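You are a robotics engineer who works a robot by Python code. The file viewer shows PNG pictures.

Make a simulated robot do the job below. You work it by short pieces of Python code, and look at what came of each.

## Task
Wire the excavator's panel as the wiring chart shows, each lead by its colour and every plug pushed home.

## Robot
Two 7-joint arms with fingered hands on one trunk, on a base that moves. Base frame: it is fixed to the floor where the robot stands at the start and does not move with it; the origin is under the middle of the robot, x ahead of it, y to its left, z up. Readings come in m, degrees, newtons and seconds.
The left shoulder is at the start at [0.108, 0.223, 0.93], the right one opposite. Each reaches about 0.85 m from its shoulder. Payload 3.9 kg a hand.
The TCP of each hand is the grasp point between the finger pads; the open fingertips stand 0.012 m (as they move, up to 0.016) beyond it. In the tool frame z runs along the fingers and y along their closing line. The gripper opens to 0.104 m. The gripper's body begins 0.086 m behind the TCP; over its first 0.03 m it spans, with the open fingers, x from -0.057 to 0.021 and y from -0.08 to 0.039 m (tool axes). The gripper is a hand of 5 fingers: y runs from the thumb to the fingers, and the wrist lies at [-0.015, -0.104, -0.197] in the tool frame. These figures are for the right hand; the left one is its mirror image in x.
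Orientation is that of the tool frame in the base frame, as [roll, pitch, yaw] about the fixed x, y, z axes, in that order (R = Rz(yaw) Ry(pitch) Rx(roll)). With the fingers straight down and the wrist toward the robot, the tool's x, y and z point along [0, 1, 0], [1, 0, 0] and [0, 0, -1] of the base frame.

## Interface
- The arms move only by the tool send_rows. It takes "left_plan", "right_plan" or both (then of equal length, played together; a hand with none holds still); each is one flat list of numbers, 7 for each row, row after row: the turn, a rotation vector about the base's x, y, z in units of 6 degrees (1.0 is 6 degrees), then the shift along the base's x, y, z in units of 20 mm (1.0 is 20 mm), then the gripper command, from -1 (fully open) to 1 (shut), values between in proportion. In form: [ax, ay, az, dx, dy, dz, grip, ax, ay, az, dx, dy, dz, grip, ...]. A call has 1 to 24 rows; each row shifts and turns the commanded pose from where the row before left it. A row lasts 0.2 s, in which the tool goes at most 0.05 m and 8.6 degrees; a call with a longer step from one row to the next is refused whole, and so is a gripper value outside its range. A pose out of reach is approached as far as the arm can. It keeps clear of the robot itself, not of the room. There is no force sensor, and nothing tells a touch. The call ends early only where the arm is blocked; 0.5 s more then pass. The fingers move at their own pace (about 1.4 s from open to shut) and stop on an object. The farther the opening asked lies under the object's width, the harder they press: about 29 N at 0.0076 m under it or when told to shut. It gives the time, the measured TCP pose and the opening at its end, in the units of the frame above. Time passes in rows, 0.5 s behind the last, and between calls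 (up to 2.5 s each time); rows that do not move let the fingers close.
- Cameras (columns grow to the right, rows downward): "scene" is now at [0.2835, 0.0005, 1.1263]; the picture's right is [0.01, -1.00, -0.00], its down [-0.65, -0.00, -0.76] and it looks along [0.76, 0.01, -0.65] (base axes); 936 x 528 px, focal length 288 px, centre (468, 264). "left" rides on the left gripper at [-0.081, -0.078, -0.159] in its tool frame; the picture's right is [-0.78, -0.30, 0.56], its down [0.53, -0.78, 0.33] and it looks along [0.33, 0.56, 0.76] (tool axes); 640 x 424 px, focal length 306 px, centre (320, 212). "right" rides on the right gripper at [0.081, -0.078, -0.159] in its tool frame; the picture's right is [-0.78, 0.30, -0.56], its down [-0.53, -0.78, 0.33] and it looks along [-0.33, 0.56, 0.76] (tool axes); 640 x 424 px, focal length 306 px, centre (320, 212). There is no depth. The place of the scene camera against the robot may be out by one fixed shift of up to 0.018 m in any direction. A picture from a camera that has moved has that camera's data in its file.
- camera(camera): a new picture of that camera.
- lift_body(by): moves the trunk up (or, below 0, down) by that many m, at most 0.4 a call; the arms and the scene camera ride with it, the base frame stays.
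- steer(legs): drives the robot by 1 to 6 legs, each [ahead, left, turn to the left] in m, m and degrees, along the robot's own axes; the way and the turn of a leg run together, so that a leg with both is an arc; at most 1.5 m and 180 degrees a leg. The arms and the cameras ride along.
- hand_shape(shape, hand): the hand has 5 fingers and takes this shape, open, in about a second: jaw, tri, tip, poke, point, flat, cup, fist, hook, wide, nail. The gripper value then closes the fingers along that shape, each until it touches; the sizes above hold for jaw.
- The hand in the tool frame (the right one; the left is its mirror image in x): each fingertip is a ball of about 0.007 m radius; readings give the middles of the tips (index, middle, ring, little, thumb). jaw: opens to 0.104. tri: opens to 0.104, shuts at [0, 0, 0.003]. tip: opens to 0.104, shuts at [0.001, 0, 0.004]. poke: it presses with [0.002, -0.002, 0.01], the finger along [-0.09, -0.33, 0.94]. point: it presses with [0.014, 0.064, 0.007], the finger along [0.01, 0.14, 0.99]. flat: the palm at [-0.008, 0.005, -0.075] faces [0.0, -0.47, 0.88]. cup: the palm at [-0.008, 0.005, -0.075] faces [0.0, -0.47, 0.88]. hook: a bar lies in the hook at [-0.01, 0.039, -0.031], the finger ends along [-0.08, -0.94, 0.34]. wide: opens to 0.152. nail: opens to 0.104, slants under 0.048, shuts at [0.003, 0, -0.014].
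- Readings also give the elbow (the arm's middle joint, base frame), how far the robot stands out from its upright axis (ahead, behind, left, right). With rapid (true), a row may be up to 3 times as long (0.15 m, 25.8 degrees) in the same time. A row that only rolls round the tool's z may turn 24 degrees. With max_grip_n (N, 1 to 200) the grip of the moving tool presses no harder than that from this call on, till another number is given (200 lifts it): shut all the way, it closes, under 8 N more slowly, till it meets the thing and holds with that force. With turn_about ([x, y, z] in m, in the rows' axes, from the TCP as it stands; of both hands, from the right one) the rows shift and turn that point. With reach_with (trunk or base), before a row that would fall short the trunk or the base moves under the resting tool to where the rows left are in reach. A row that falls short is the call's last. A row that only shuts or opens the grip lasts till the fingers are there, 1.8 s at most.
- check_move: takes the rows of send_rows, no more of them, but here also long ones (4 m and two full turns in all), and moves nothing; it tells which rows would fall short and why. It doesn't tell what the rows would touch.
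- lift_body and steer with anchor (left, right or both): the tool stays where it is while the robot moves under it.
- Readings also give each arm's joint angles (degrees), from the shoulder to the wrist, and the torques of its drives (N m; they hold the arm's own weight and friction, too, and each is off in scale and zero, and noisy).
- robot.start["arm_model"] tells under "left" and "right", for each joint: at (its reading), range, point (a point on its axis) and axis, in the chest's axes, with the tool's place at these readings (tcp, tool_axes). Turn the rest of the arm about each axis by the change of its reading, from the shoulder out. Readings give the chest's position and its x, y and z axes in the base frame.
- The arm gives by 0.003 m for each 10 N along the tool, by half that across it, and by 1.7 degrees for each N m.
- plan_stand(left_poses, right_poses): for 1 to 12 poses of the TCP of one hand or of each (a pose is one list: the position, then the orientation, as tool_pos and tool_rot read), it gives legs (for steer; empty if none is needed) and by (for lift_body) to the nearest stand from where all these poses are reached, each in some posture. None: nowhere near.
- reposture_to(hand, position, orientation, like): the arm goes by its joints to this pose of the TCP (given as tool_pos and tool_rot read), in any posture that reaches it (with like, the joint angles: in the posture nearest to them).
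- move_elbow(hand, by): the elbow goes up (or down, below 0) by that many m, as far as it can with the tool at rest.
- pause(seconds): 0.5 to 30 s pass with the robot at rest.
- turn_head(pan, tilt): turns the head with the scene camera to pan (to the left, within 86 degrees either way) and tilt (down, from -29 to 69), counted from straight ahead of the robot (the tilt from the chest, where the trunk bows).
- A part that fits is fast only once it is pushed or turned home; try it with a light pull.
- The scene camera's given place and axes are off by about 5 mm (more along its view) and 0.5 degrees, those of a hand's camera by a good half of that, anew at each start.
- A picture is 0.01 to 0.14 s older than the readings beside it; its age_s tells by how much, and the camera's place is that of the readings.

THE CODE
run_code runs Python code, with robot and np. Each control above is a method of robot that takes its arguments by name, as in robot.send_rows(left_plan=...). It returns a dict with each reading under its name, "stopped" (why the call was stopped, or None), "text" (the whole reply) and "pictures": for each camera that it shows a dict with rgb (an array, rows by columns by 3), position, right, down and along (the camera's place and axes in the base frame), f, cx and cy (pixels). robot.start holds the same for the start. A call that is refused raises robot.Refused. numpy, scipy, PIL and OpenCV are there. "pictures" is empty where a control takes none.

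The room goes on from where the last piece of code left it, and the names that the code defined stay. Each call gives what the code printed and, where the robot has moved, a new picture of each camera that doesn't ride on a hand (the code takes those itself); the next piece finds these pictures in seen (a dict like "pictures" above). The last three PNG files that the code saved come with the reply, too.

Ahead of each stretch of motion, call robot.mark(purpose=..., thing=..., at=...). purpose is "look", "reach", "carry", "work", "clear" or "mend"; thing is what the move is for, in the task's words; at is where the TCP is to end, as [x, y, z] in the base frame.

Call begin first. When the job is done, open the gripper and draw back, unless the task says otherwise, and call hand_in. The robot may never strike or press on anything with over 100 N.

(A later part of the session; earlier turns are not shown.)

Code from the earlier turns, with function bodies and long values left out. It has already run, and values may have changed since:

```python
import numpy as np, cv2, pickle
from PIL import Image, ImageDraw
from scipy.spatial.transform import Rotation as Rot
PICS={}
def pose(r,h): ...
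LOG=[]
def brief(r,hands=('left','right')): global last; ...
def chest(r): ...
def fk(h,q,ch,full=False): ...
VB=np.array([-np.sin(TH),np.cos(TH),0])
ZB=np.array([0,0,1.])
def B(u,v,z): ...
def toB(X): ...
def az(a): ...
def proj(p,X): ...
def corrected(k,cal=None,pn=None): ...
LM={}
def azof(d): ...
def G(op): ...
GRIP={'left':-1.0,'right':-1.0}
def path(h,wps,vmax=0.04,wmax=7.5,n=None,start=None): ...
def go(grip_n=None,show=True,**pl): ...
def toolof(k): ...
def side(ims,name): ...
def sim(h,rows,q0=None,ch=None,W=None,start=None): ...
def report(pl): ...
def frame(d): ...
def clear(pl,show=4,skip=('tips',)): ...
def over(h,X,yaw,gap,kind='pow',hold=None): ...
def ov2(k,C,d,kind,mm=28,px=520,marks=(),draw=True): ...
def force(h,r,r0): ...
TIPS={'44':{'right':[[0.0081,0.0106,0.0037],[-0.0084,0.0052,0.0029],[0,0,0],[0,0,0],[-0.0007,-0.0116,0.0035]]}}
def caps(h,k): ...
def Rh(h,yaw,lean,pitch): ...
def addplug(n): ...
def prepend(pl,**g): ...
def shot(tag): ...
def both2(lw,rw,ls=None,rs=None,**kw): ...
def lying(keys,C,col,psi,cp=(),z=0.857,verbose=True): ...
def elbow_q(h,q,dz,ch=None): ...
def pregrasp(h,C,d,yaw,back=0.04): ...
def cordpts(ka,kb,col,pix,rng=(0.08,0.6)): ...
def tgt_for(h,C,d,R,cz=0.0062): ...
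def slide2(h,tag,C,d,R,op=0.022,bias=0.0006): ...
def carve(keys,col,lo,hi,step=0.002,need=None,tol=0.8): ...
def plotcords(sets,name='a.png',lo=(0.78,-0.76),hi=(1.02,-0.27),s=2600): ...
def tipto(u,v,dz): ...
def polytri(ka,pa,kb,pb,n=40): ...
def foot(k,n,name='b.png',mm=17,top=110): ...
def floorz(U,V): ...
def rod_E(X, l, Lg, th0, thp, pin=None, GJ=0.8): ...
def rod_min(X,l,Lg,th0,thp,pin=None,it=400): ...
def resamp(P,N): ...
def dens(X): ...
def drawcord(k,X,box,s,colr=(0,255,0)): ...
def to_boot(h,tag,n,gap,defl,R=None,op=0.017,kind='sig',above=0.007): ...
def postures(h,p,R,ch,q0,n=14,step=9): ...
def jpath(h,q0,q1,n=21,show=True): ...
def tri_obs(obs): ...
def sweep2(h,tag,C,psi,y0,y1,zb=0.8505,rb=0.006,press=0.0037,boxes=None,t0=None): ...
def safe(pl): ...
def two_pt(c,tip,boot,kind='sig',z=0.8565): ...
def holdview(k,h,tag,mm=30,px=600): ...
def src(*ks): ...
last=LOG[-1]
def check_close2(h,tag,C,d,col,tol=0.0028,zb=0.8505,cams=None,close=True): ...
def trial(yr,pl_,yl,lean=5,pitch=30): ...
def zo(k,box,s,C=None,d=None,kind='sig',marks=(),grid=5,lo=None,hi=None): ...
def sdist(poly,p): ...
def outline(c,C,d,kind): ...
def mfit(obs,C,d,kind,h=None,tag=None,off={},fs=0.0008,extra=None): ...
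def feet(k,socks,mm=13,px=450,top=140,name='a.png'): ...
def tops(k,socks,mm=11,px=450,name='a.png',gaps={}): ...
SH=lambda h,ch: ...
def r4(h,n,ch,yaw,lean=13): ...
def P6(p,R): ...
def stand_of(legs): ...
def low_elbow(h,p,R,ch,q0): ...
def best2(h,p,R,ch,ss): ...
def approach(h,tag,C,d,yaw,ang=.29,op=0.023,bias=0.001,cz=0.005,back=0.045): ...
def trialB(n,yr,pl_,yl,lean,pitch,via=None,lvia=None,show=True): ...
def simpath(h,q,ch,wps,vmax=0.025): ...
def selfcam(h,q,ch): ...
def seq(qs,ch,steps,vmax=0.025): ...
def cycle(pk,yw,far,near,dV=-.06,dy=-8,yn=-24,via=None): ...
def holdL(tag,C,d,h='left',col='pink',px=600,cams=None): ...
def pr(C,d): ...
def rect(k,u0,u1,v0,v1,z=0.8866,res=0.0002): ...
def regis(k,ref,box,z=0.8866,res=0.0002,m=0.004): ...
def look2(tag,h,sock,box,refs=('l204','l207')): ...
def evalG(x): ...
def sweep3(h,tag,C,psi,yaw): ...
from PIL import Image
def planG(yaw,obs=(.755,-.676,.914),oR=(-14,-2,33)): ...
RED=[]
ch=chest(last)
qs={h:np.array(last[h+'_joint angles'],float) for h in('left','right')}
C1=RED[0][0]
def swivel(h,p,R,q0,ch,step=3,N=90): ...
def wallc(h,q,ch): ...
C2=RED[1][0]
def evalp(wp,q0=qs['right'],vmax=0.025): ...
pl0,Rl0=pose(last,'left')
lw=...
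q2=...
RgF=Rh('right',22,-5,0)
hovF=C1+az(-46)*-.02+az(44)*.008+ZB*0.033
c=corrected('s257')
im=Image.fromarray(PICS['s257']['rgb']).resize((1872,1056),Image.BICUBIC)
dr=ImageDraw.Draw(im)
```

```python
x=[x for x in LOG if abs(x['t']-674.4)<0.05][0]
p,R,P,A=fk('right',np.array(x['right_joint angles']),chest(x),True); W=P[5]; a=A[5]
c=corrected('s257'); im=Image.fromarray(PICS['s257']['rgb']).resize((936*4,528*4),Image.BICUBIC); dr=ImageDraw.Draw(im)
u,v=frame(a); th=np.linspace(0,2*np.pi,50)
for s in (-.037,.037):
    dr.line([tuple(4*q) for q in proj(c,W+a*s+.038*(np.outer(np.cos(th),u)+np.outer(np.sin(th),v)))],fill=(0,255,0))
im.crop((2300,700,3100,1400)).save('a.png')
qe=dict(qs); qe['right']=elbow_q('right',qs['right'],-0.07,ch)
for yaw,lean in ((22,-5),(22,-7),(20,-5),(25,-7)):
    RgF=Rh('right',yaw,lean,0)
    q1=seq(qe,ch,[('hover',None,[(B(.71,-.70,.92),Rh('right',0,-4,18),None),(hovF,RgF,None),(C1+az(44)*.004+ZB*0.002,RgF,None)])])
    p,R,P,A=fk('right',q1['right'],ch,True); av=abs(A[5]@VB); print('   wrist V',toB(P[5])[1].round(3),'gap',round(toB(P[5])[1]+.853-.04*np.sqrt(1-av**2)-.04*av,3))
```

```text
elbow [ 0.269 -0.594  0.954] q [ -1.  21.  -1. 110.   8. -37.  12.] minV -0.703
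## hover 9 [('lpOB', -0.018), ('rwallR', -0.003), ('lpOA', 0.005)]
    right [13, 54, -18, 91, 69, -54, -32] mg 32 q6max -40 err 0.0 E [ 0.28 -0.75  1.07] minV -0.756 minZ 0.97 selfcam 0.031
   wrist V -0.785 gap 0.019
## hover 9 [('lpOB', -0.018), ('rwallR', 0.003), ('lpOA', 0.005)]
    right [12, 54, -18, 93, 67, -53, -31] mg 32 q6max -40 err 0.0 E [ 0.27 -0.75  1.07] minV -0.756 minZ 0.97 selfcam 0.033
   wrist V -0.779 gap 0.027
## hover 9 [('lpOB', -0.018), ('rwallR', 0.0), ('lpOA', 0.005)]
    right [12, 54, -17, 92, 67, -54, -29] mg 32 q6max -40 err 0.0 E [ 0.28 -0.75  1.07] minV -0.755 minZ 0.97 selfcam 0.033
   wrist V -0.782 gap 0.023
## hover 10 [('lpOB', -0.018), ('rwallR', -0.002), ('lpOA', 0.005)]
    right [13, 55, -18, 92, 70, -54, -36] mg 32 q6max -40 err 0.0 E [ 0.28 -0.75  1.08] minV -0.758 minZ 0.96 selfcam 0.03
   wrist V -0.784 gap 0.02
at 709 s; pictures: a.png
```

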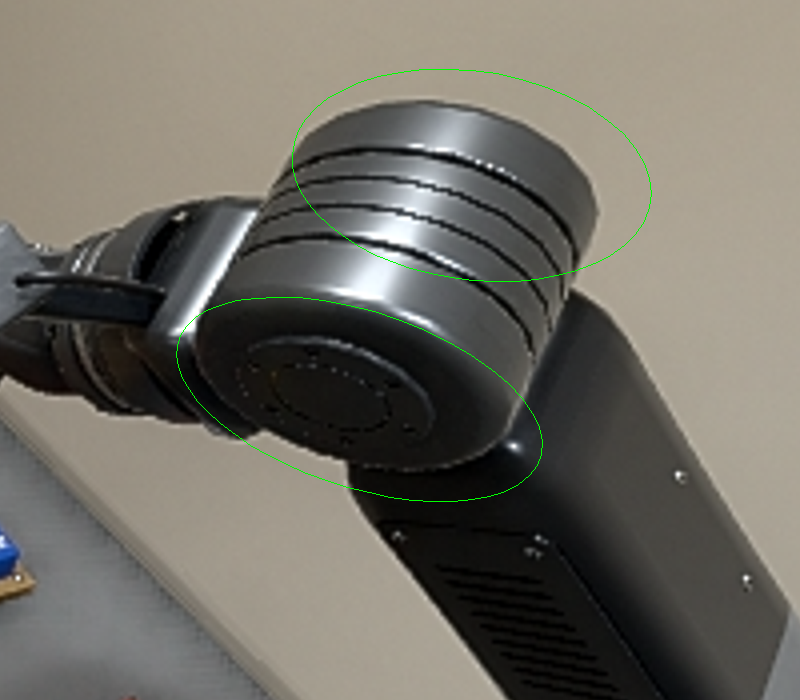

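```python
RgF=Rh('right',22,-4,0)
lw=[(pl0+B(0,0,.018),Rl0,None),(pl0+B(.002,.012,.055),Rl0,None),(pl0+B(-.008,.025,.09),Rl0,None),(B(.76,-.44,1.0),Rh('left',-18,17,4),None),(B(.715,-.39,.93),Rh('left',-8,13,6),None)]
q1=seq(qe,ch,[('hover',lw,[(B(.71,-.70,.92),Rh('right',0,-4,18),None),(hovF,RgF,None)]),('down',None,[(C1+az(44)*.004+ZB*0.002,RgF,None)])])
for yh,lh,ph in ((-8,0,10),(-8,0,20),(0,0,15)):
    q3=seq(q1,ch,[('up',[(B(.715,-.39,.90),Rh('left',-5,13,4),None)],[(C1+az(44)*.004+ZB*0.025,RgF,None),(B(.675,-.70,.95),Rh('right',15,-2,3),None),(B(.68,-.61,1.08),Rh('right',3,0,ph*.6),None),(B(.69,-.545,1.20),Rh('right',yh,lh,ph),None),(B(.69,-.53,1.225),Rh('right',yh,lh,ph),None),(B(.69,-.53,1.199),Rh('right',yh,lh,ph),None)])])
q4=seq(q3,ch,[('twin',[(B(.70,-.47,.879),Rh('left',-5,14,3),None)],None),
  ('seesaw',[(B(.70,-.42,.95),Rh('left',-8,14,5),None),(B(.70,-.38,1.04),Rh('left',-10,14,8),None),(B(.70,-.42,1.13),Rh('left',-12,14,10),None),(B(.70,-.46,1.17),Rh('left',-12,14,12),None)],
   [(B(.70,-.57,1.12),Rh('right',-8,3,10),None),(B(.70,-.60,1.03),Rh('right',-8,6,7),None),(B(.70,-.56,.94),Rh('right',-8,8,4),None),(B(.70,-.52,.89),Rh('right',-8,10,3),None)])])
pB,RB=over('right',LM['BT'],-12,0.008,'pow',hold=(np.array([.001,.001,.005]),np.array([-.35,0,.93])))
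pP,RP=over('left',LM['PW'],-30,-0.012,'pow',hold=(np.array([-.001,.001,.007]),np.array([.33,-.06,.93])))
q5=seq(q4,ch,[('BT',[(B(.72,-.47,1.08),Rh('left',-15,14,14),None),(B(.76,-.53,.945),Rh('left',-22,15,20),None)],[(B(.72,-.60,.93),Rh('right',-9,14,3),None),(B(.78,-.70,.94),RB,None),(pB,RB,None)]),
  ('PW',[(B(.79,-.60,.95),RP,None),(pP+ZB*.02,RP,None),(pP,RP,None)],[(pB+ZB*.07,RB,None),(B(.77,-.745,.96),Rh('right',-14,0,28),None),(B(.755,-.743,.914),Rh('right',-14,-2,33),None)])])
```

```text
## hover 13 [('lpOB', -0.012), ('lpOA', 0.006), ('lpOC', 0.009)]
    left [69, 20, -100, 117, 20, -87, 114] mg 27 q6max -45 err 0.0 E [ 0.71 -0.03  1.15] minV -0.107 minZ 1.15 selfcam 0.067
    right [11, 57, -15, 99, 70, -57, -26] mg 32 q6max -39 err 0.0 E [ 0.27 -0.76  1.08] minV -0.755 minZ 0.96 selfcam 0.033
## down 3 [('rwallR', -0.006), ('lpIB', 0.068), ('lpIC', 0.07)]
    right [13, 54, -17, 90, 70, -55, -33] mg 47 q6max -55 err 0.0 E [ 0.28 -0.75  1.07] minV -0.753 minZ 1.07 selfcam 0.03
## up 20 [('rwallR', -0.006), ('lpIB', 0.06), ('lpIC', 0.062)]
    left [66, 19, -101, 113, 19, -86, 116] mg 27 q6max -86 err 0.0 E [ 0.7  -0.04  1.13] minV -0.039 minZ 1.13 selfcam 0.067
    right [67, 39, -35, 132, 53, -112, 53] mg 1 q6max -56 err 0.0 E [ 0.47 -0.73  1.17] minV -0.762 minZ 1.08 selfcam 0.03
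## up 20 [('rwallR', -0.006), ('lpIB', 0.06), ('lpIC', 0.062)]
    left [66, 19, -101, 113, 19, -86, 116] mg 27 q6max -86 err 0.0 E [ 0.7  -0.04  1.13] minV -0.039 minZ 1.13 selfcam 0.067
    right [57, 37, -28, 139, 40, -111, 48] mg 1 q6max -56 err 0.0 E [ 0.46 -0.72  1.13] minV -0.761 minZ 1.08 selfcam 0.03
## up 20 [('rwallR', -0.006), ('lpIB', 0.06), ('lpIC', 0.062)]
    left [66, 19, -101, 113, 19, -86, 116] mg 27 q6max -86 err 0.0 E [ 0.7  -0.04  1.13] minV -0.039 minZ 1.13 selfcam 0.067
    right [58, 39, -25, 135, 51, -106, 42] mg 6 q6max -56 err 0.0 E [ 0.46 -0.73  1.14] minV -0.762 minZ 1.08 selfcam 0.03
## twin 5 [('rwallR', 0.046), ('lpIC', 0.062), ('lpIB', 0.062)]
    left [64, 5, -100, 98, 20, -84, 117] mg 28 q6max -84 err 0.0 E [ 0.69 -0.11  1.11] minV -0.115 minZ 1.11 selfcam 0.067
## seesaw 15 [('rwallR', 0.031), ('arms', 0.053), ('lgear', 0.071)]
    left [92, 7, -78, 115, 45, -102, 105] mg 13 q6max -85 err 0.0 E [ 0.72 -0.11  1.28] minV -0.112 minZ 1.12 selfcam 0.063
    right [15, 37, -33, 119, 24, -69, 41] mg 9 q6max -68 err 0.0 E [ 0.32 -0.68  1.01] minV -0.746 minZ 1.01 selfcam 0.051
## BT 12 [('rwallR', -0.003), ('lpOB', 0.049), ('lpOC', 0.051)]
    left [72, 5, -102, 93, 10, -68, 108] mg 14 q6max -67 err 0.0 E [ 0.7  -0.12  1.16] minV -0.122 minZ 1.16 selfcam 0.064
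    right [42, 37, -25, 66, 63, -60, 4] mg 25 q6max -60 err 0.0 E [ 0.42 -0.71  1.07] minV -0.736 minZ 1.01 selfcam 0.049
## PW 11 [('rwallR', -0.003), ('lpOD', 0.003), ('arms', 0.012)]
    left [71, -21, -95, 28, 61, -33, 54] mg 2 q6max -32 err 0.0 E [ 0.64 -0.25  1.16] minV -0.252 minZ 1.16 selfcam 0.068
    right [3, 40, -10, 102, 10, -30, 31] mg 40 q6max -29 err 0.0 E [ 0.26 -0.69  1.01] minV -0.74 minZ 1.01 selfcam 0.049
at 709 s; pictures: none, as the robot has not moved
```

```python
robot.mark(purpose='reach',thing='red lead, first plug',at=hovF.tolist())
r=robot.move_elbow(hand='right',by=-0.07); brief(r,('right',)); print(toB(np.array(r['right_elbow'])),toB(pose(r,'right')[0]))
pl0,Rl0=pose(last,'left')
lw=[(pl0+B(0,0,.016),Rl0,G(.024),0.012),(pl0+B(.002,.012,.055),Rl0,G(.024),0.02),(pl0+B(-.008,.025,.09),Rl0,G(.024)),(B(.76,-.44,1.0),Rh('left',-18,17,4),G(.024)),(B(.715,-.39,.93),Rh('left',-8,13,6),G(.026))]
rw=[(B(.71,-.70,.92),Rh('right',0,-4,18),G(.028)),(hovF,RgF,G(.032),0.015)]
GL=GRIP['left']; GRIP['left']=G(.024)
pl=both2(lw,rw,vmax=0.03); GRIP['left']=GL
pl=prepend(pl,left=G(.024)); pl['left'][0,5]=-0.002/0.02
print(safe(pl))
```

```text
t 710.1 stopped None base [0.3949, -0.1463, 2.2] chest [0.3685, -0.1488, 1.2601]
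  right [0.9218, -0.4184, 0.9157] [146.7, 1.5, 92.5] open 0.0218 q [-0.8, 24.7, -4.1, 109.9, 5.9, -37.1, 18.4] elbow [0.4338, -0.5021, 0.9612]
[ 0.2638 -0.6088  0.9612] [ 0.7545 -0.6749  0.9157]
left 12 q [  70.   20. -100.  117.   21.  -88.  114.] elbow end [ 0.71 -0.04  1.15] minV -0.106 minZ 1.149 wrist [ 0.6  -0.31  1.11] err 0.0 margin 27.0
right 12 q [ 13.  62. -21.  99.  73. -53. -25.] elbow end [ 0.26 -0.77  1.11] minV -0.766 minZ 0.97 wrist [ 0.56 -0.77  1.09] err 0.0 margin 32.0
[(-0.018, 'l:pOB', 0, 'tips'), (0.004, 'l:pOA', 0, 'tips'), (0.01, 'l:pOC', 0, 'tips'), (0.011, 'r:wallR', 10, 'elbow'), (0.024, 'l:pID', 0, 'little')]
elbow near wall
every row is in reach
left fingertips at the last pose, as now bent (base frame): [[0.8, -0.167, 0.929], [0.809, -0.151, 0.924], [0.782, -0.122, 0.987], [0.779, -0.11, 0.99], [0.792, -0.161, 0.926]]
right fingertips at the last pose, as now bent (base frame): [[0.863, -0.482, 0.885], [0.873, -0.495,
False
at 710 s; pictures: scene
```

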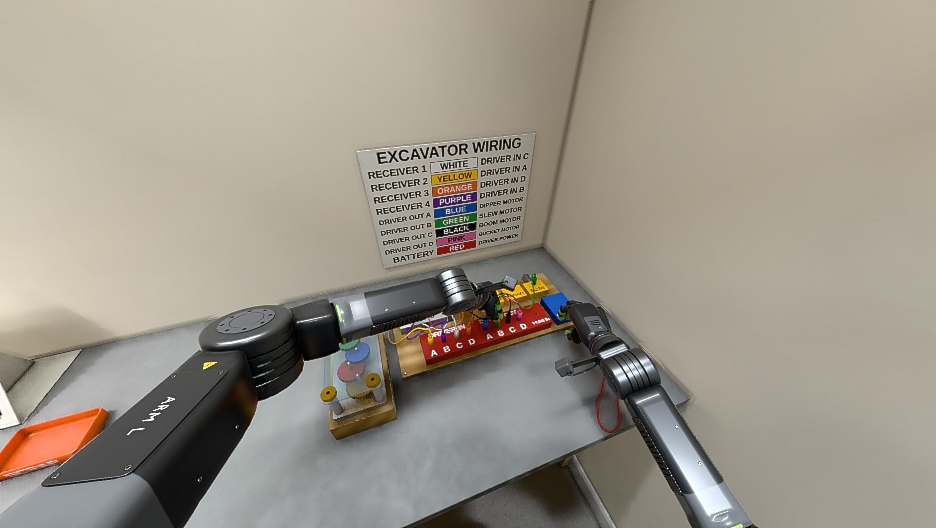

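```python
ch=chest(last); qs={h:np.array(last[h+'_joint angles'],float) for h in('left','right')}
def ew(wp,q0=None):
    q0=qs['right'] if q0 is None else q0
    rows=path('right',wp,start=fk('right',q0,ch),vmax=.03); o=sim('right',rows,q0=q0,ch=ch); g=[]
    for x in o:
        p,R,P,A=fk('right',x[0],ch,True); av=abs(A[3]@VB); g.append(toB(P[3])[1]+.853-.05*np.sqrt(1-av**2)-.045*av)
    return len(rows),round(min(x[1][1] for x in o),3),round(min(g),3),o[-1][0].round().tolist(),round(selfcam('right',o[-1][0],ch),3)
for via in [(B(.71,-.70,.92),Rh('right',0,-4,18)),(B(.71,-.72,.90),Rh('right',10,-4,22)),(B(.72,-.73,.90),Rh('right',-5,-4,8)),(B(.69,-.68,.90),Rh('right',15,-4,20)),(B(.72,-.73,.90),Rh('right',18,0,10))]:
    for hz in (.033,.024):
        print(ew([(*via,None),(hovF+ZB*(hz-.033),RgF,None)]))
x=[x for x in LOG if abs(x['t']-691.4)<0.05][0]
c=corrected('s266'); im=Image.fromarray(PICS['s266']['rgb']).resize((936*4,528*4),Image.BICUBIC); dr=ImageDraw.Draw(im)
for h in ('left','right'):
    p,R,P,A=fk(h,np.array(x[h+'_joint angles']),chest(x),True); W=P[3]; a=A[3]; u,v=frame(a)
    for s in (-.045,.045):
        dr.line([tuple(4*q) for q in proj(c,W+a*s+.05*(np.outer(np.cos(th),u)+np.outer(np.sin(th),v)))],fill=(0,255,0))
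side([im.crop((750,1200,1400,1800)),im.crop((2450,1150,3100,1750))],'a.png')
```

```text
(8, np.float64(-0.765), np.float64(0.022), [14.0, 61.0, -22.0, 98.0, 72.0, -53.0, -25.0], np.float64(0.036))
(8, np.float64(-0.763), np.float64(0.024), [13.0, 61.0, -22.0, 97.0, 72.0, -52.0, -26.0], np.float64(0.036))
(8, np.float64(-0.784), np.float64(0.006), [24.0, 68.0, -38.0, 98.0, 78.0, -44.0, -22.0], np.float64(0.042))
(8, np.float64(-0.782), np.float64(0.008), [23.0, 68.0, -39.0, 97.0, 77.0, -43.0, -22.0], np.float64(0.042))
(9, np.float64(-0.754), np.float64(0.033), [11.0, 57.0, -15.0, 98.0, 70.0, -57.0, -27.0], np.float64(0.033))
(9, np.float64(-0.752), np.float64(0.035), [11.0, 57.0, -16.0, 97.0, 70.0, -56.0, -27.0], np.float64(0.033))
(8, np.float64(-0.781), np.float64(0.009), [21.0, 67.0, -35.0, 98.0, 77.0, -46.0, -22.0], np.float64(0.041))
(8, np.float64(-0.779), np.float64(0.01), [21.0, 67.0, -35.0, 97.0, 76.0, -45.0, -23.0], np.float64(0.041))
(9, np.float64(-0.777), np.float64(0.012), [19.0, 66.0, -31.0, 98.0, 75.0, -48.0, -23.0], np.float64(0.04))
(9, np.float64(-0.775), np.float64(0.014), [18.0, 65.0, -31.0, 97.0, 75.0, -47.0, -24.0], np.float64(0.04))
at 710 s; pictures: a.png
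```

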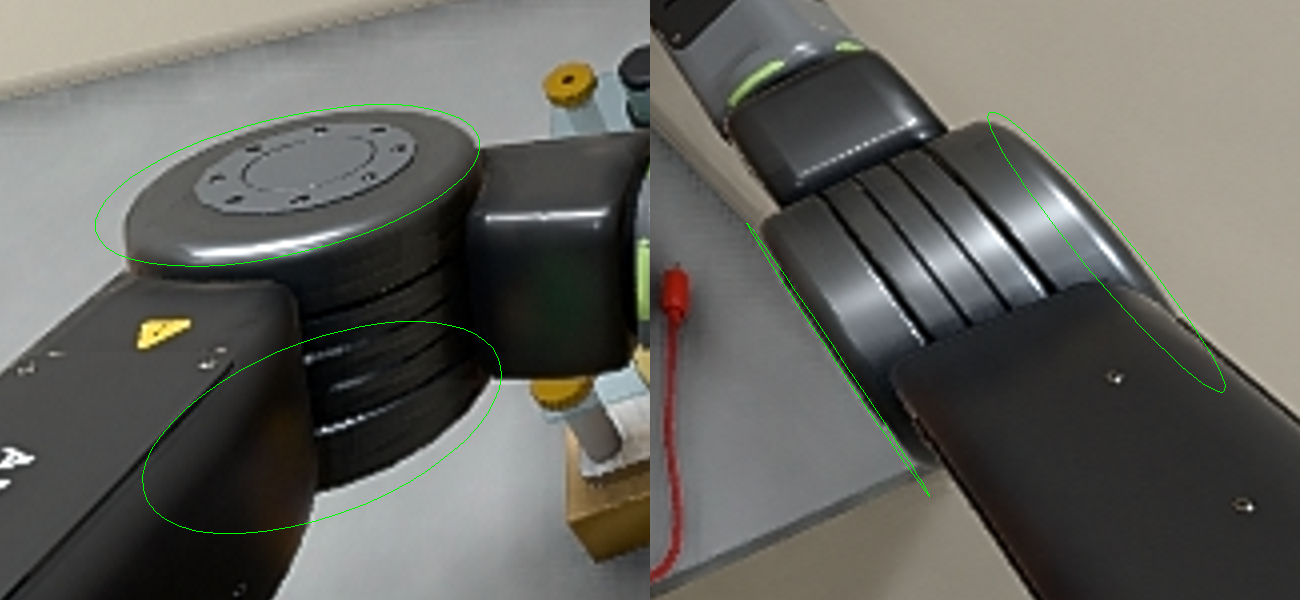

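```python
rw=[(B(.72,-.725,.905),Rh('right',-5,-4,8),G(.028)),(hovF-ZB*.003,RgF,G(.032),0.015)]
GL=GRIP['left']; GRIP['left']=G(.024)
pl=both2(lw,rw,vmax=0.03); GRIP['left']=GL
pl=prepend(pl,left=G(.024)); pl['left'][0,5]=-0.002/0.02
if safe(pl):
    r=go(**pl); print(toB(np.array(r['right_elbow'])))
    shot('279')
    Image.fromarray(np.hstack([PICS['l279']['rgb'],PICS['r279']['rgb']])).save('b.png')
    print(TIPS['279']['right'])
    side([ov2('r279',*RED[0],'pow',mm=50,px=600),ov2('r279',*RED[1],'pow',mm=50,px=600)],'a.png')
```

```text
left 12 q [  70.   20. -100.  117.   21.  -88.  114.] elbow end [ 0.71 -0.04  1.15] minV -0.106 minZ 1.149 wrist [ 0.6  -0.31  1.11] err 0.0 margin 27.0
right 12 q [ 10.  57. -14.  99.  70. -57. -27.] elbow end [ 0.26 -0.75  1.08] minV -0.752 minZ 0.969 wrist [ 0.56 -0.77  1.09] err 0.0 margin 34.0
[(-0.018, 'l:pOB', 0, 'tips'), (0.004, 'l:pOA', 0, 'tips'), (0.01, 'l:pOC', 0, 'tips'), (0.011, 'r:wallR', 11, 'wrist'), (0.024, 'l:pID', 0, 'little')]
safe
t 713.2 stopped None base [0.3949, -0.1463, 2.2] chest [0.3682, -0.1499, 1.2598]
  left [0.7979, -0.1592, 0.93] [174.0, 13.0, 98.1] open 0.0238 q [69.9, 19.6, -100.5, 116.7, 20.5, -87.5, 114.9] elbow [0.6906, 0.1807, 1.1475]
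  right [0.8529, -0.4983, 0.8856] [180.0, 4.1, 129.4] open 0.0295 q [10.4, 57.1, -15.0, 98.6, 69.3, -56.8, -26.5] elbow [0.4785, -0.6367, 1.0822]
[ 0.2662 -0.7507  1.0822]
[[0.0093, 0.0231, 0.0045], [-0.0089, 0.022, 0.0042], [-0.0241, -0.0078, -0.0559], [-0.0354, -0.0078, -0.062], [0.0001, -0.0246, 0.003]]
at 713 s; pictures: scene, b.png, a.png
```

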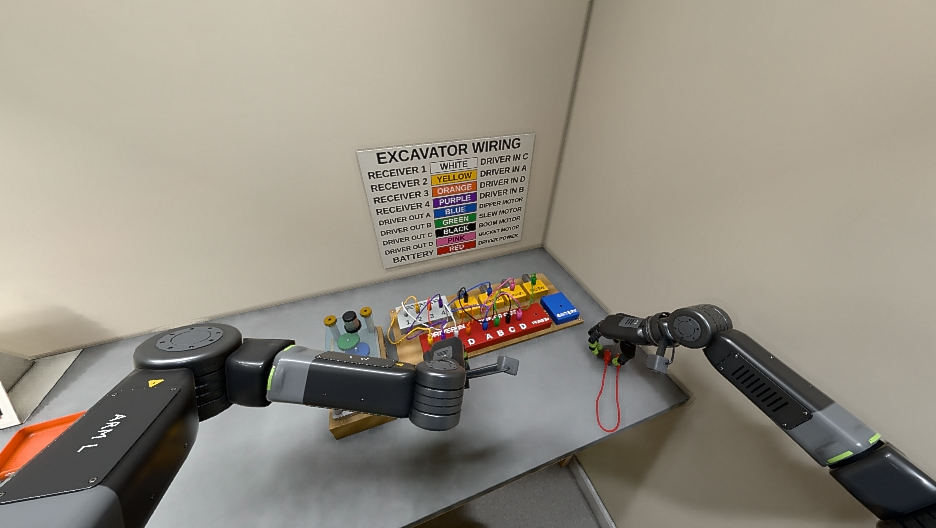

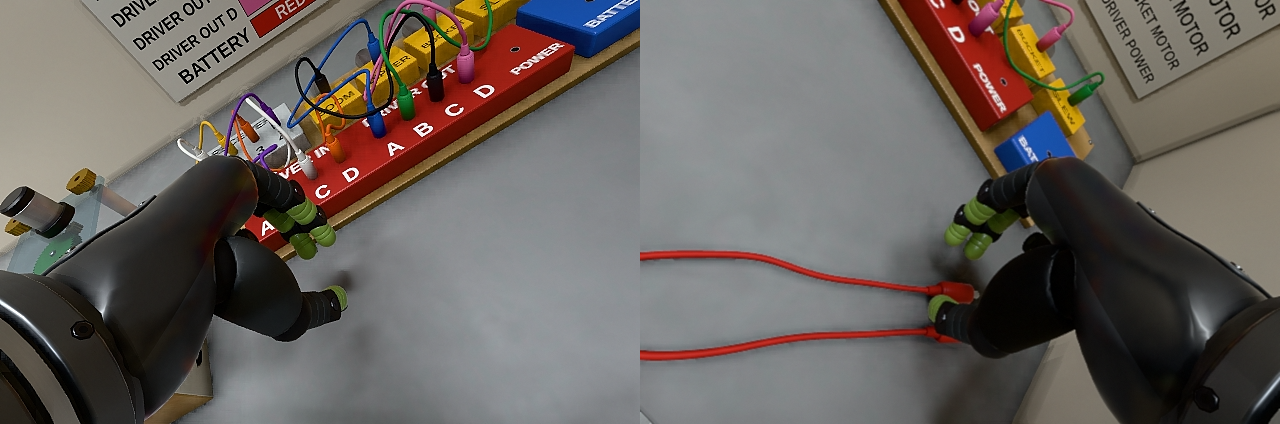

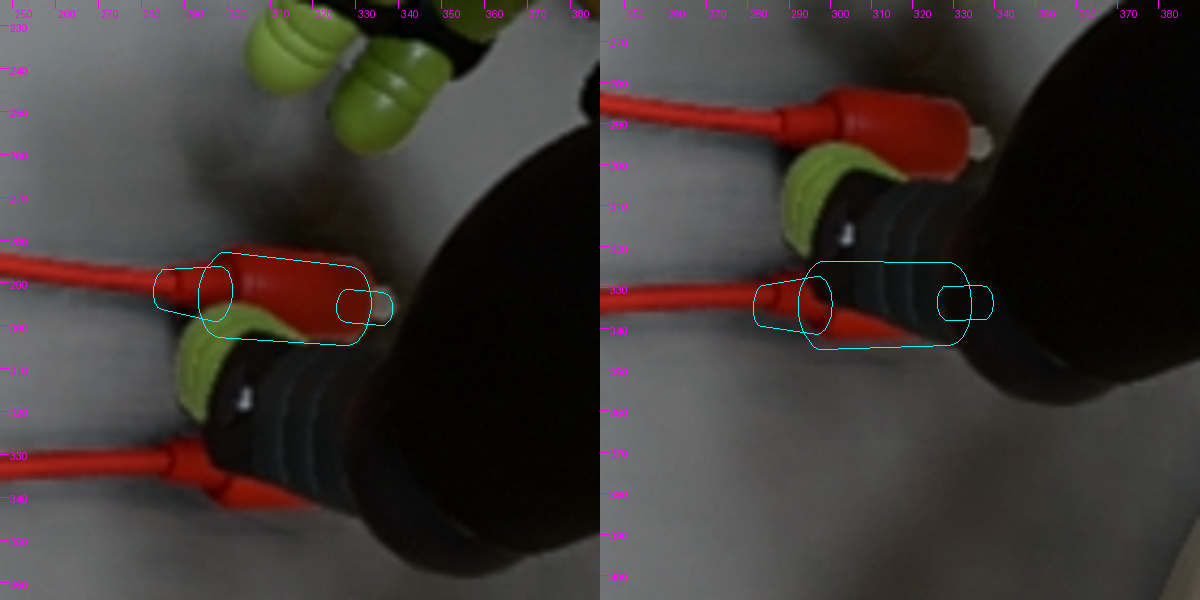

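```python
Ca,da=lying(['r279'],RED[0][0],'red',azof(RED[0][1]),cp=caps('right','279'),z=.8571)
psi=azof(da); print(toB(Ca),psi)
def thumbpath(tag,C,psi,pts,Rr,nrot=2,h='right'):
    t,R=toolof(h[0]+tag); f=az(psi); n=az(psi+90); th_=np.array(last[h+'_fingertips'][4])*[1,1,0]; P=[]
    for a,b,z in pts:
        p=np.array(C)+f*a+n*b-Rr@th_; p[2]=z; P.append(p)
    rows=np.zeros((len(P),7)); rows[:,3:6]=np.diff(np.vstack([t,P]),axis=0)/.02; rows[:,6]=GRIP[h]; rows[:nrot,:3]=Rot.from_matrix(Rr@R.T).as_rotvec(degrees=True)/6/nrot
    return rows,P[-1]
pts=[(-.024,-.0130,.878),(-.024,-.0130,.868),(-.024,-.0132,.8630),(-.0235,-.0185,.8628),(-.0225,-.0228,.8628),(-.022,-.013,.8628),(-.021,-.0055,.8628),(-.0205,.0005,.8628),(-.0215,-.003,.8628)]
rows,pe=thumbpath('279',Ca,psi,pts,RgF); print((rows[:,3:6]*20).round(1)[:3])
pl={'right':rows}; report(pl); clear(pl)
if safe(pl):
    r0=last; robot.mark(purpose='reach',thing='red lead, first plug',at=pe.tolist())
    r=go(**pl); print(force('right',r,r0)[0]); shot('280')
    Image.fromarray(PICS['r280']['rgb']).crop((120,190,440,390)).resize((1280,800),Image.BICUBIC).save('b.png')
    side([ov2('r280',Ca,da,'pow',mm=45,px=700),ov2('s280',Ca,da,'pow',mm=45,px=700)],'a.png')
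```

```text
fit n [45] rms 0.75 C [ 0.6738 -0.7509  0.8573] d [ 0.699 -0.715 -0.003] sd mm [0.4  0.15 0.48] deg [0.6 0.6]
[ 0.6738 -0.7509  0.8573] -45.6807770799058
[[  5.8  -0.9  -8. ]
 [  0.    0.  -10. ]
 [ -0.1  -0.2  -5. ]]
right 9 q [ 13.  53. -18.  94.  67. -56. -29.] elbow end [ 0.28 -0.74  1.07] minV -0.751 minZ 1.066 wrist [ 0.58 -0.77  1.06] err 0.0 margin 48.0
[(0.001, 'r:wallR', 4, 'wrist'), (0.056, 'r:bench', 2, 'mcp'), (0.076, 'r:panel', 7, 'mcp'), (0.14, 'r:pOD', 7, 'fing')]
safe
t 715.2 stopped None base [0.3949, -0.1463, 2.2] chest [0.3684, -0.15, 1.2598]
  right [0.8648, -0.4934, 0.863] [-179.9, 4.1, 129.3] open 0.0313 q [12.9, 53.4, -17.7, 94.2, 67.2, -55.8, -28.5] elbow [0.4909, -0.6279, 1.0692]
[ 1.5 -1.  -1.6]
at 715 s; pictures: scene, b.png, a.png
```

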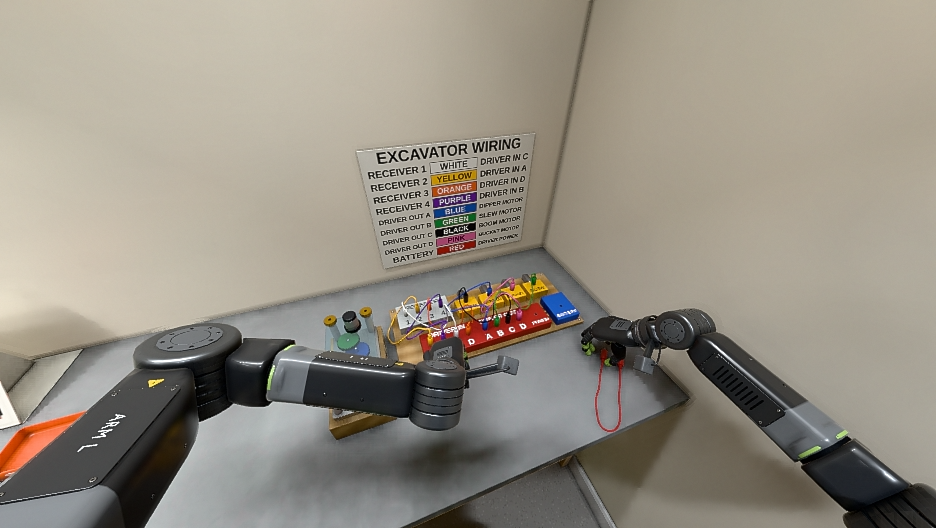

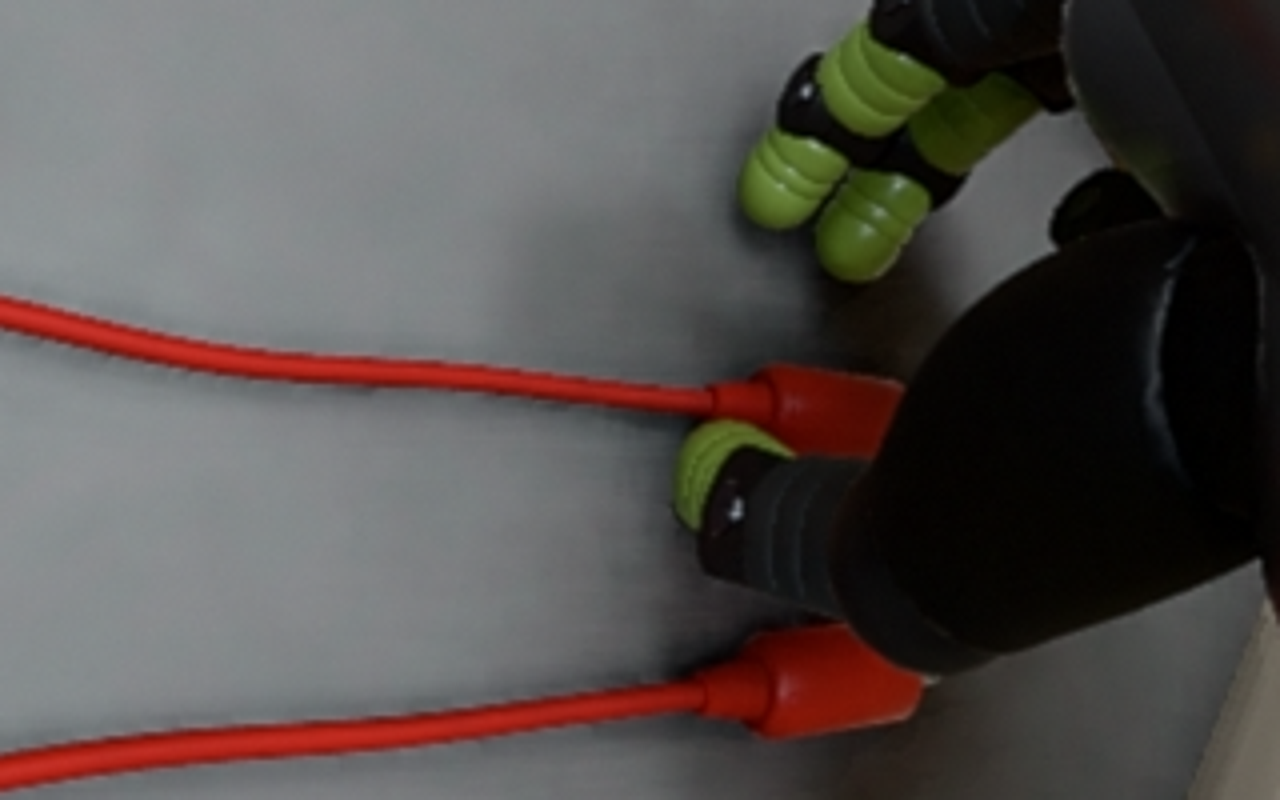

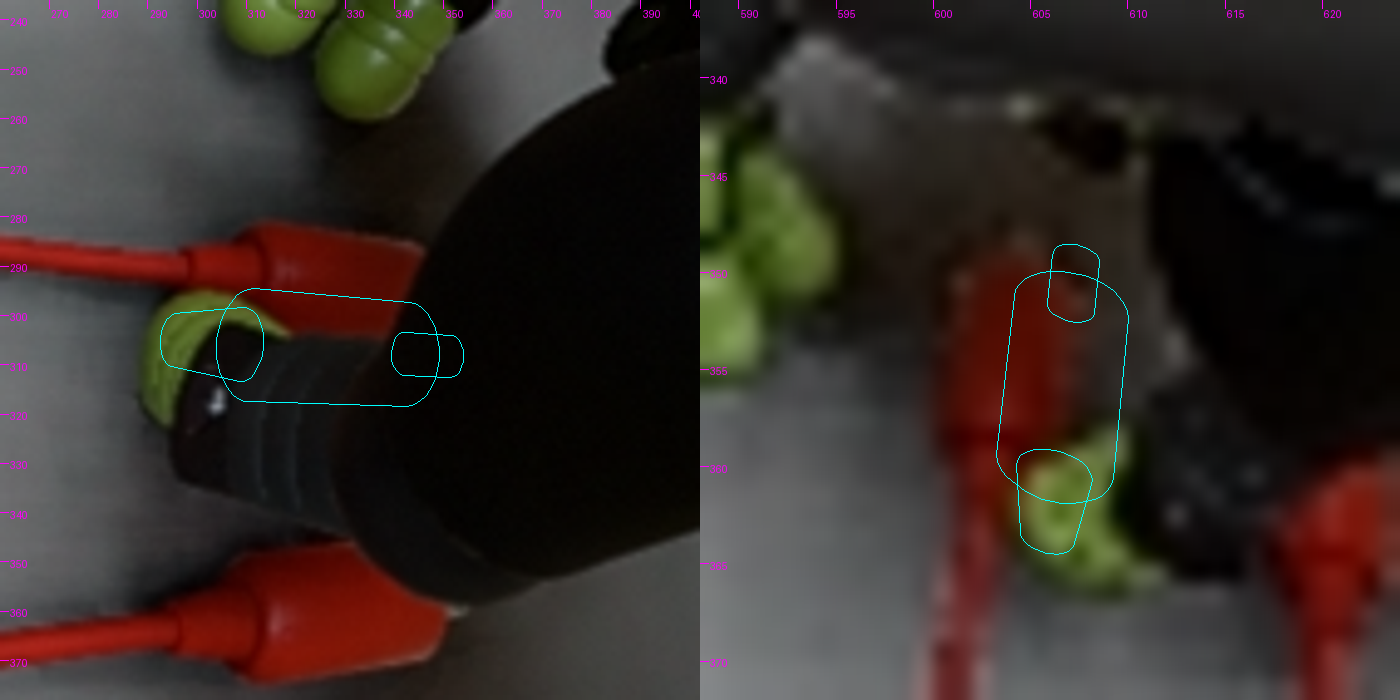

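```python
Cb,db=lying(['r280'],Ca+az(44)*.009+az(-46)*.002,'red',-48,cp=caps('right','280'),z=.8571); psi=azof(db); print(toB(Cb),psi)
Cb2,db2=lying(['r280','s280'],Cb,'red',psi,cp=caps('right','280'),z=.8571); print(azof(db2))
side([ov2('r280',Cb,db,'pow',mm=35,px=700),ov2('s280',Cb,db,'pow',mm=35,px=700)],'a.png')
ch=chest(last); qs={h:np.array(last[h+'_joint angles'],float) for h in('left','right')}
def gaps(q):
    p,R,P,A=fk('right',q,ch,True); o=[]
    for i,rr,hl in((3,.05,.045),(5,.036,.036)):
        av=abs(A[i]@VB); o.append(round(toB(P[i])[1]+.853-rr*np.sqrt(1-av**2)-hl*av,3))
    return o,toB(P[5])[1].round(3)
for yaw,lean in ((26,-4),(30,-4),(30,-6),(34,-6),(34,-8)):
    Rr=Rh('right',yaw,lean,0); o=sim('right',path('right',[(Cb+az(44)*.006+ZB*.002,Rr,None)],vmax=.01))
    print(yaw,lean,o[-1][0].round(),gaps(o[-1][0]),round(selfcam('right',o[-1][0],ch),3))
```

```text
fit n [28] rms 0.5 C [ 0.6806 -0.746   0.857 ] d [ 0.702 -0.712 -0.   ] sd mm [0.47 0.21 0.48] deg [0.8 0.8]
[ 0.6806 -0.746   0.857 ] -45.40339255944683
fit n [28, 45] rms 0.88 C [ 0.6785 -0.7447  0.8601] d [ 0.7   -0.714  0.005] sd mm [0.51 0.22 0.58] deg [0.7 0.8]
-45.534625201324
26 -4 [ 16.  52. -19.  89.  72. -57. -38.] ([np.float64(0.042), np.float64(0.02)], np.float64(-0.788)) 0.026
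30 -4 [ 17.  52. -19.  87.  75. -59. -44.] ([np.float64(0.041), np.float64(0.012)], np.float64(-0.794)) 0.021
30 -6 [ 16.  53. -19.  88.  74. -57. -43.] ([np.float64(0.041), np.float64(0.019)], np.float64(-0.788)) 0.023
34 -6 [ 18.  52. -19.  87.  77. -59. -49.] ([np.float64(0.041), np.float64(0.011)], np.float64(-0.795)) 0.018
34 -8 [ 16.  53. -19.  88.  75. -57. -48.] ([np.float64(0.04), np.float64(0.018)], np.float64(-0.789)) 0.02
at 715 s; pictures: a.png
```

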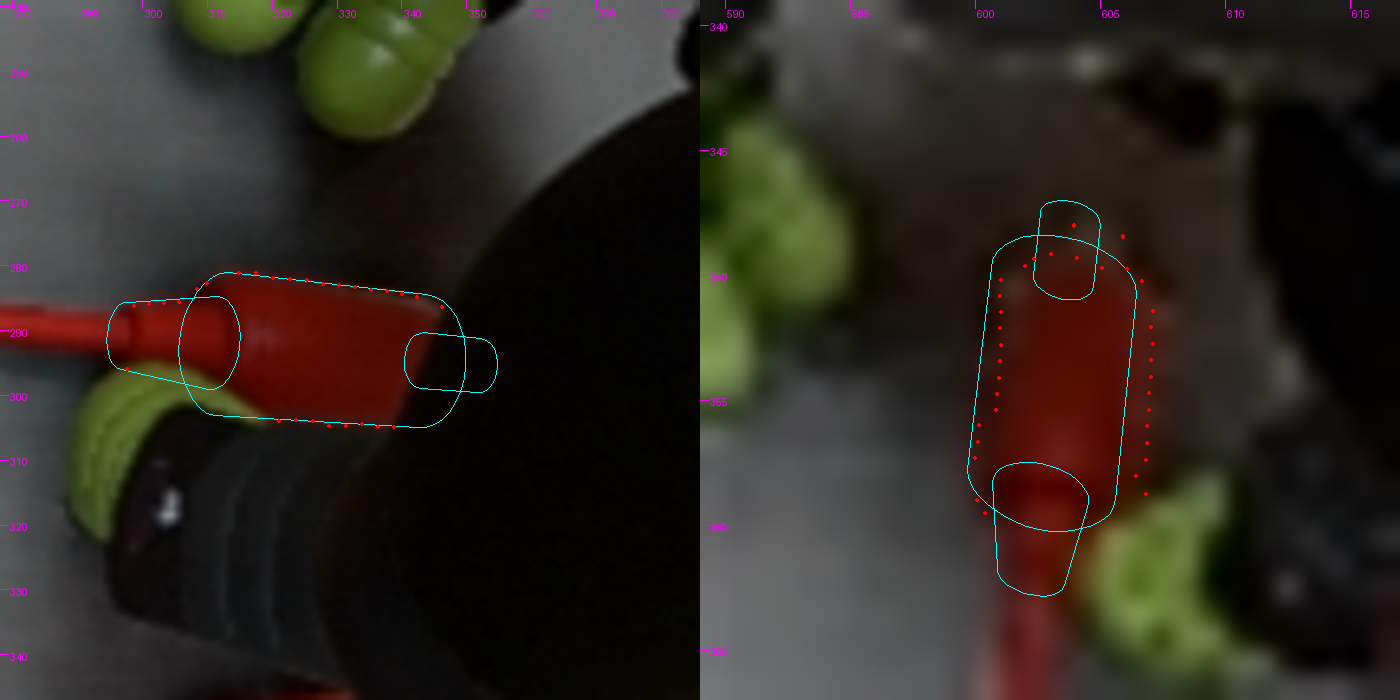

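```python
RgF2=Rh('right',30,-5,0)
pts=[(-.020,-.0140,.8628),(-.0135,-.0148,.8628),(-.0072,-.0142,.8615),(-.0068,-.0138,.8582)]
rows,pe=thumbpath('280',Cb+db*.0005,psi,pts,RgF2,nrot=3); print((rows[:,3:6]*20).round(1))
pl={'right':rows}; report(pl); o=sim('right',rows); print([gaps(x[0]) for x in o],[round(selfcam('right',x[0],ch),3) for x in o])
if safe(pl):
    r0=last; robot.mark(purpose='reach',thing='red lead, first plug',at=pe.tolist())
    r=go(**pl); print(force('right',r,r0)[0]); shot('281'); print(TIPS['281']['right'])
    Cc,dc=lying(['r281'],Cb,'red',psi,cp=caps('right','281'),z=.8571); t,R=toolof('r281'); print('in tool',(R.T@(Cc-t)*1000).round(1),(R.T@dc).round(2),t[2])
    side([ov2('r281',Cc,dc,'pow',mm=40,px=700),ov2('s281',Cc,dc,'pow',mm=40,px=700)],'a.png')
```

```text
[[-0.8 -0.9 -0.1]
 [ 5.4 -3.8  0. ]
 [ 5.8 -2.4 -1.3]
 [ 0.5  0.2 -3.3]]
right 4 q [ 17.  52. -19.  88.  74. -58. -43.] elbow end [ 0.29 -0.74  1.07] minV -0.746 minZ 1.068 wrist [ 0.59 -0.79  1.06] err 0.0 margin 51.0
[([np.float64(0.041), np.float64(0.037)], np.float64(-0.772)), ([np.float64(0.04), np.float64(0.027)], np.float64(-0.781)), ([np.float64(0.041), np.float64(0.018)], np.float64(-0.789)), ([np.float64(0.042), np.float64(0.018)], np.float64(-0.789))] [np.float64(0.03), np.float64(0.026), np.float64(0.022), np.float64(0.022)]
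safe
t 716.6 stopped None base [0.3948, -0.1463, 2.2] chest [0.3674, -0.1487, 1.2607]
  right [0.8755, -0.4996, 0.8627] [180.0, 4.7, 137.8] open 0.032 q [17.5, 52.4, -19.3, 87.6, 74.8, -58.6, -43.1] elbow [0.5076, -0.6213, 1.068]
[-2.4  1.8  7.7]
[[0.0089, 0.0219, 0.0028], [-0.0089, 0.022, 0.0042], [-0.0241, -0.0078, -0.0559], [-0.0354, -0.0078, -0.062], [0.0007, -0.0244, 0.0032]]
fit n [48] rms 0.86 C [ 0.6804 -0.7449  0.8572] d [ 0.704 -0.711  0.003] sd mm [0.37 0.09 0.45] deg [0.6 0.5]
in tool [-2.2 -7.2  6.3] [-0.97  0.25  0.08] 0.8632621474169104
at 717 s; pictures: scene, a.png
```

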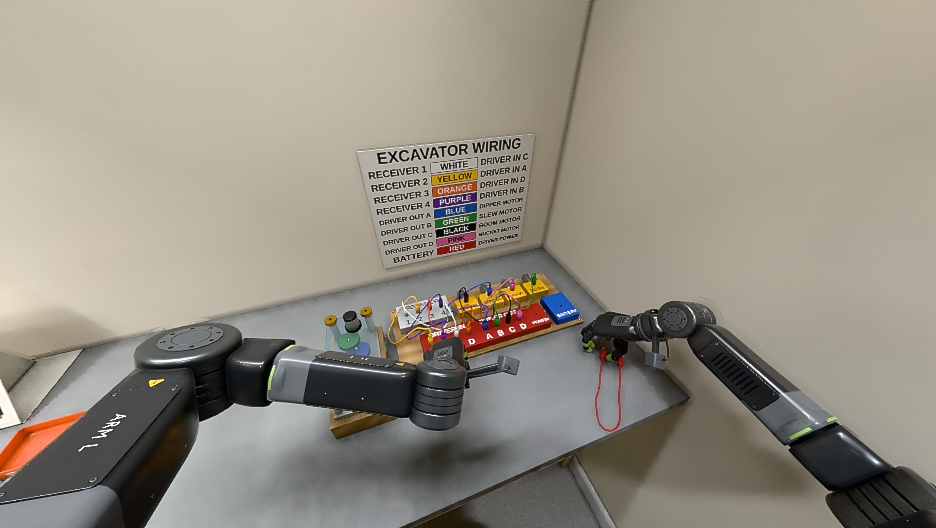

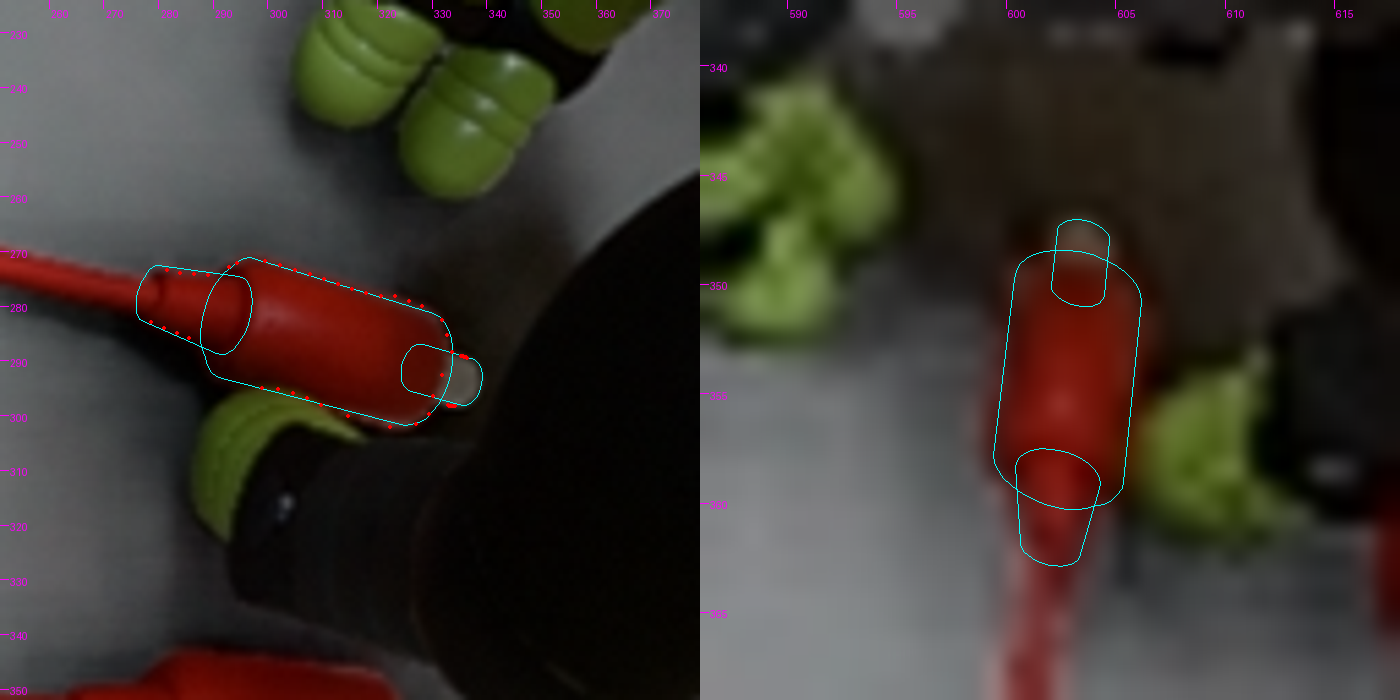

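```python
r=go(grip_n=7,right=np.array([[0,0,0,0,0,0,1.0]])); shot('282'); print(TIPS['282']['right'],force('right',r,r0)[0])
t,R=toolof('r282')
Cd,dd_=lying(['r282'],t+R@np.array([-.001,0,.006]),'red',-52,cp=caps('right','282'),z=.8571); print('in tool',(R.T@(Cd-t)*1000).round(1),(R.T@dd_).round(2),t[2])
side([ov2('r282',Cd,dd_,'pow',mm=40,px=600),ov2('r282',Cd,dd_,'pow',mm=40,px=600,draw=False),ov2('s282',Cd,dd_,'pow',mm=40,px=600)],'a.png')
```

```text
t 717.3 stopped None base [0.3949, -0.1463, 2.2] chest [0.3687, -0.1479, 1.2584]
  right [0.8777, -0.499, 0.8635] [179.3, 4.7, 137.7] open 0.0151 q [17.4, 52.4, -19.0, 87.5, 75.3, -58.2, -43.6] elbow [0.5076, -0.6213, 1.068]
[[0.0091, 0.0183, 0.0051], [-0.0099, 0.0134, 0.0037], [-0.0241, -0.0078, -0.0559], [-0.0354, -0.0078, -0.062], [-0.0008, -0.0164, 0.0026]] [-0.8  2.   9.6]
fit n [35] rms 0.71 C [ 0.6861 -0.7379  0.8573] d [ 0.658 -0.753  0.006] sd mm [0.4  0.12 0.48] deg [0.9 0.6]
in tool [ 2.5 -1.3  6.5] [-0.98  0.19  0.08] 0.8640115648793959
at 717 s; pictures: scene, a.png
```

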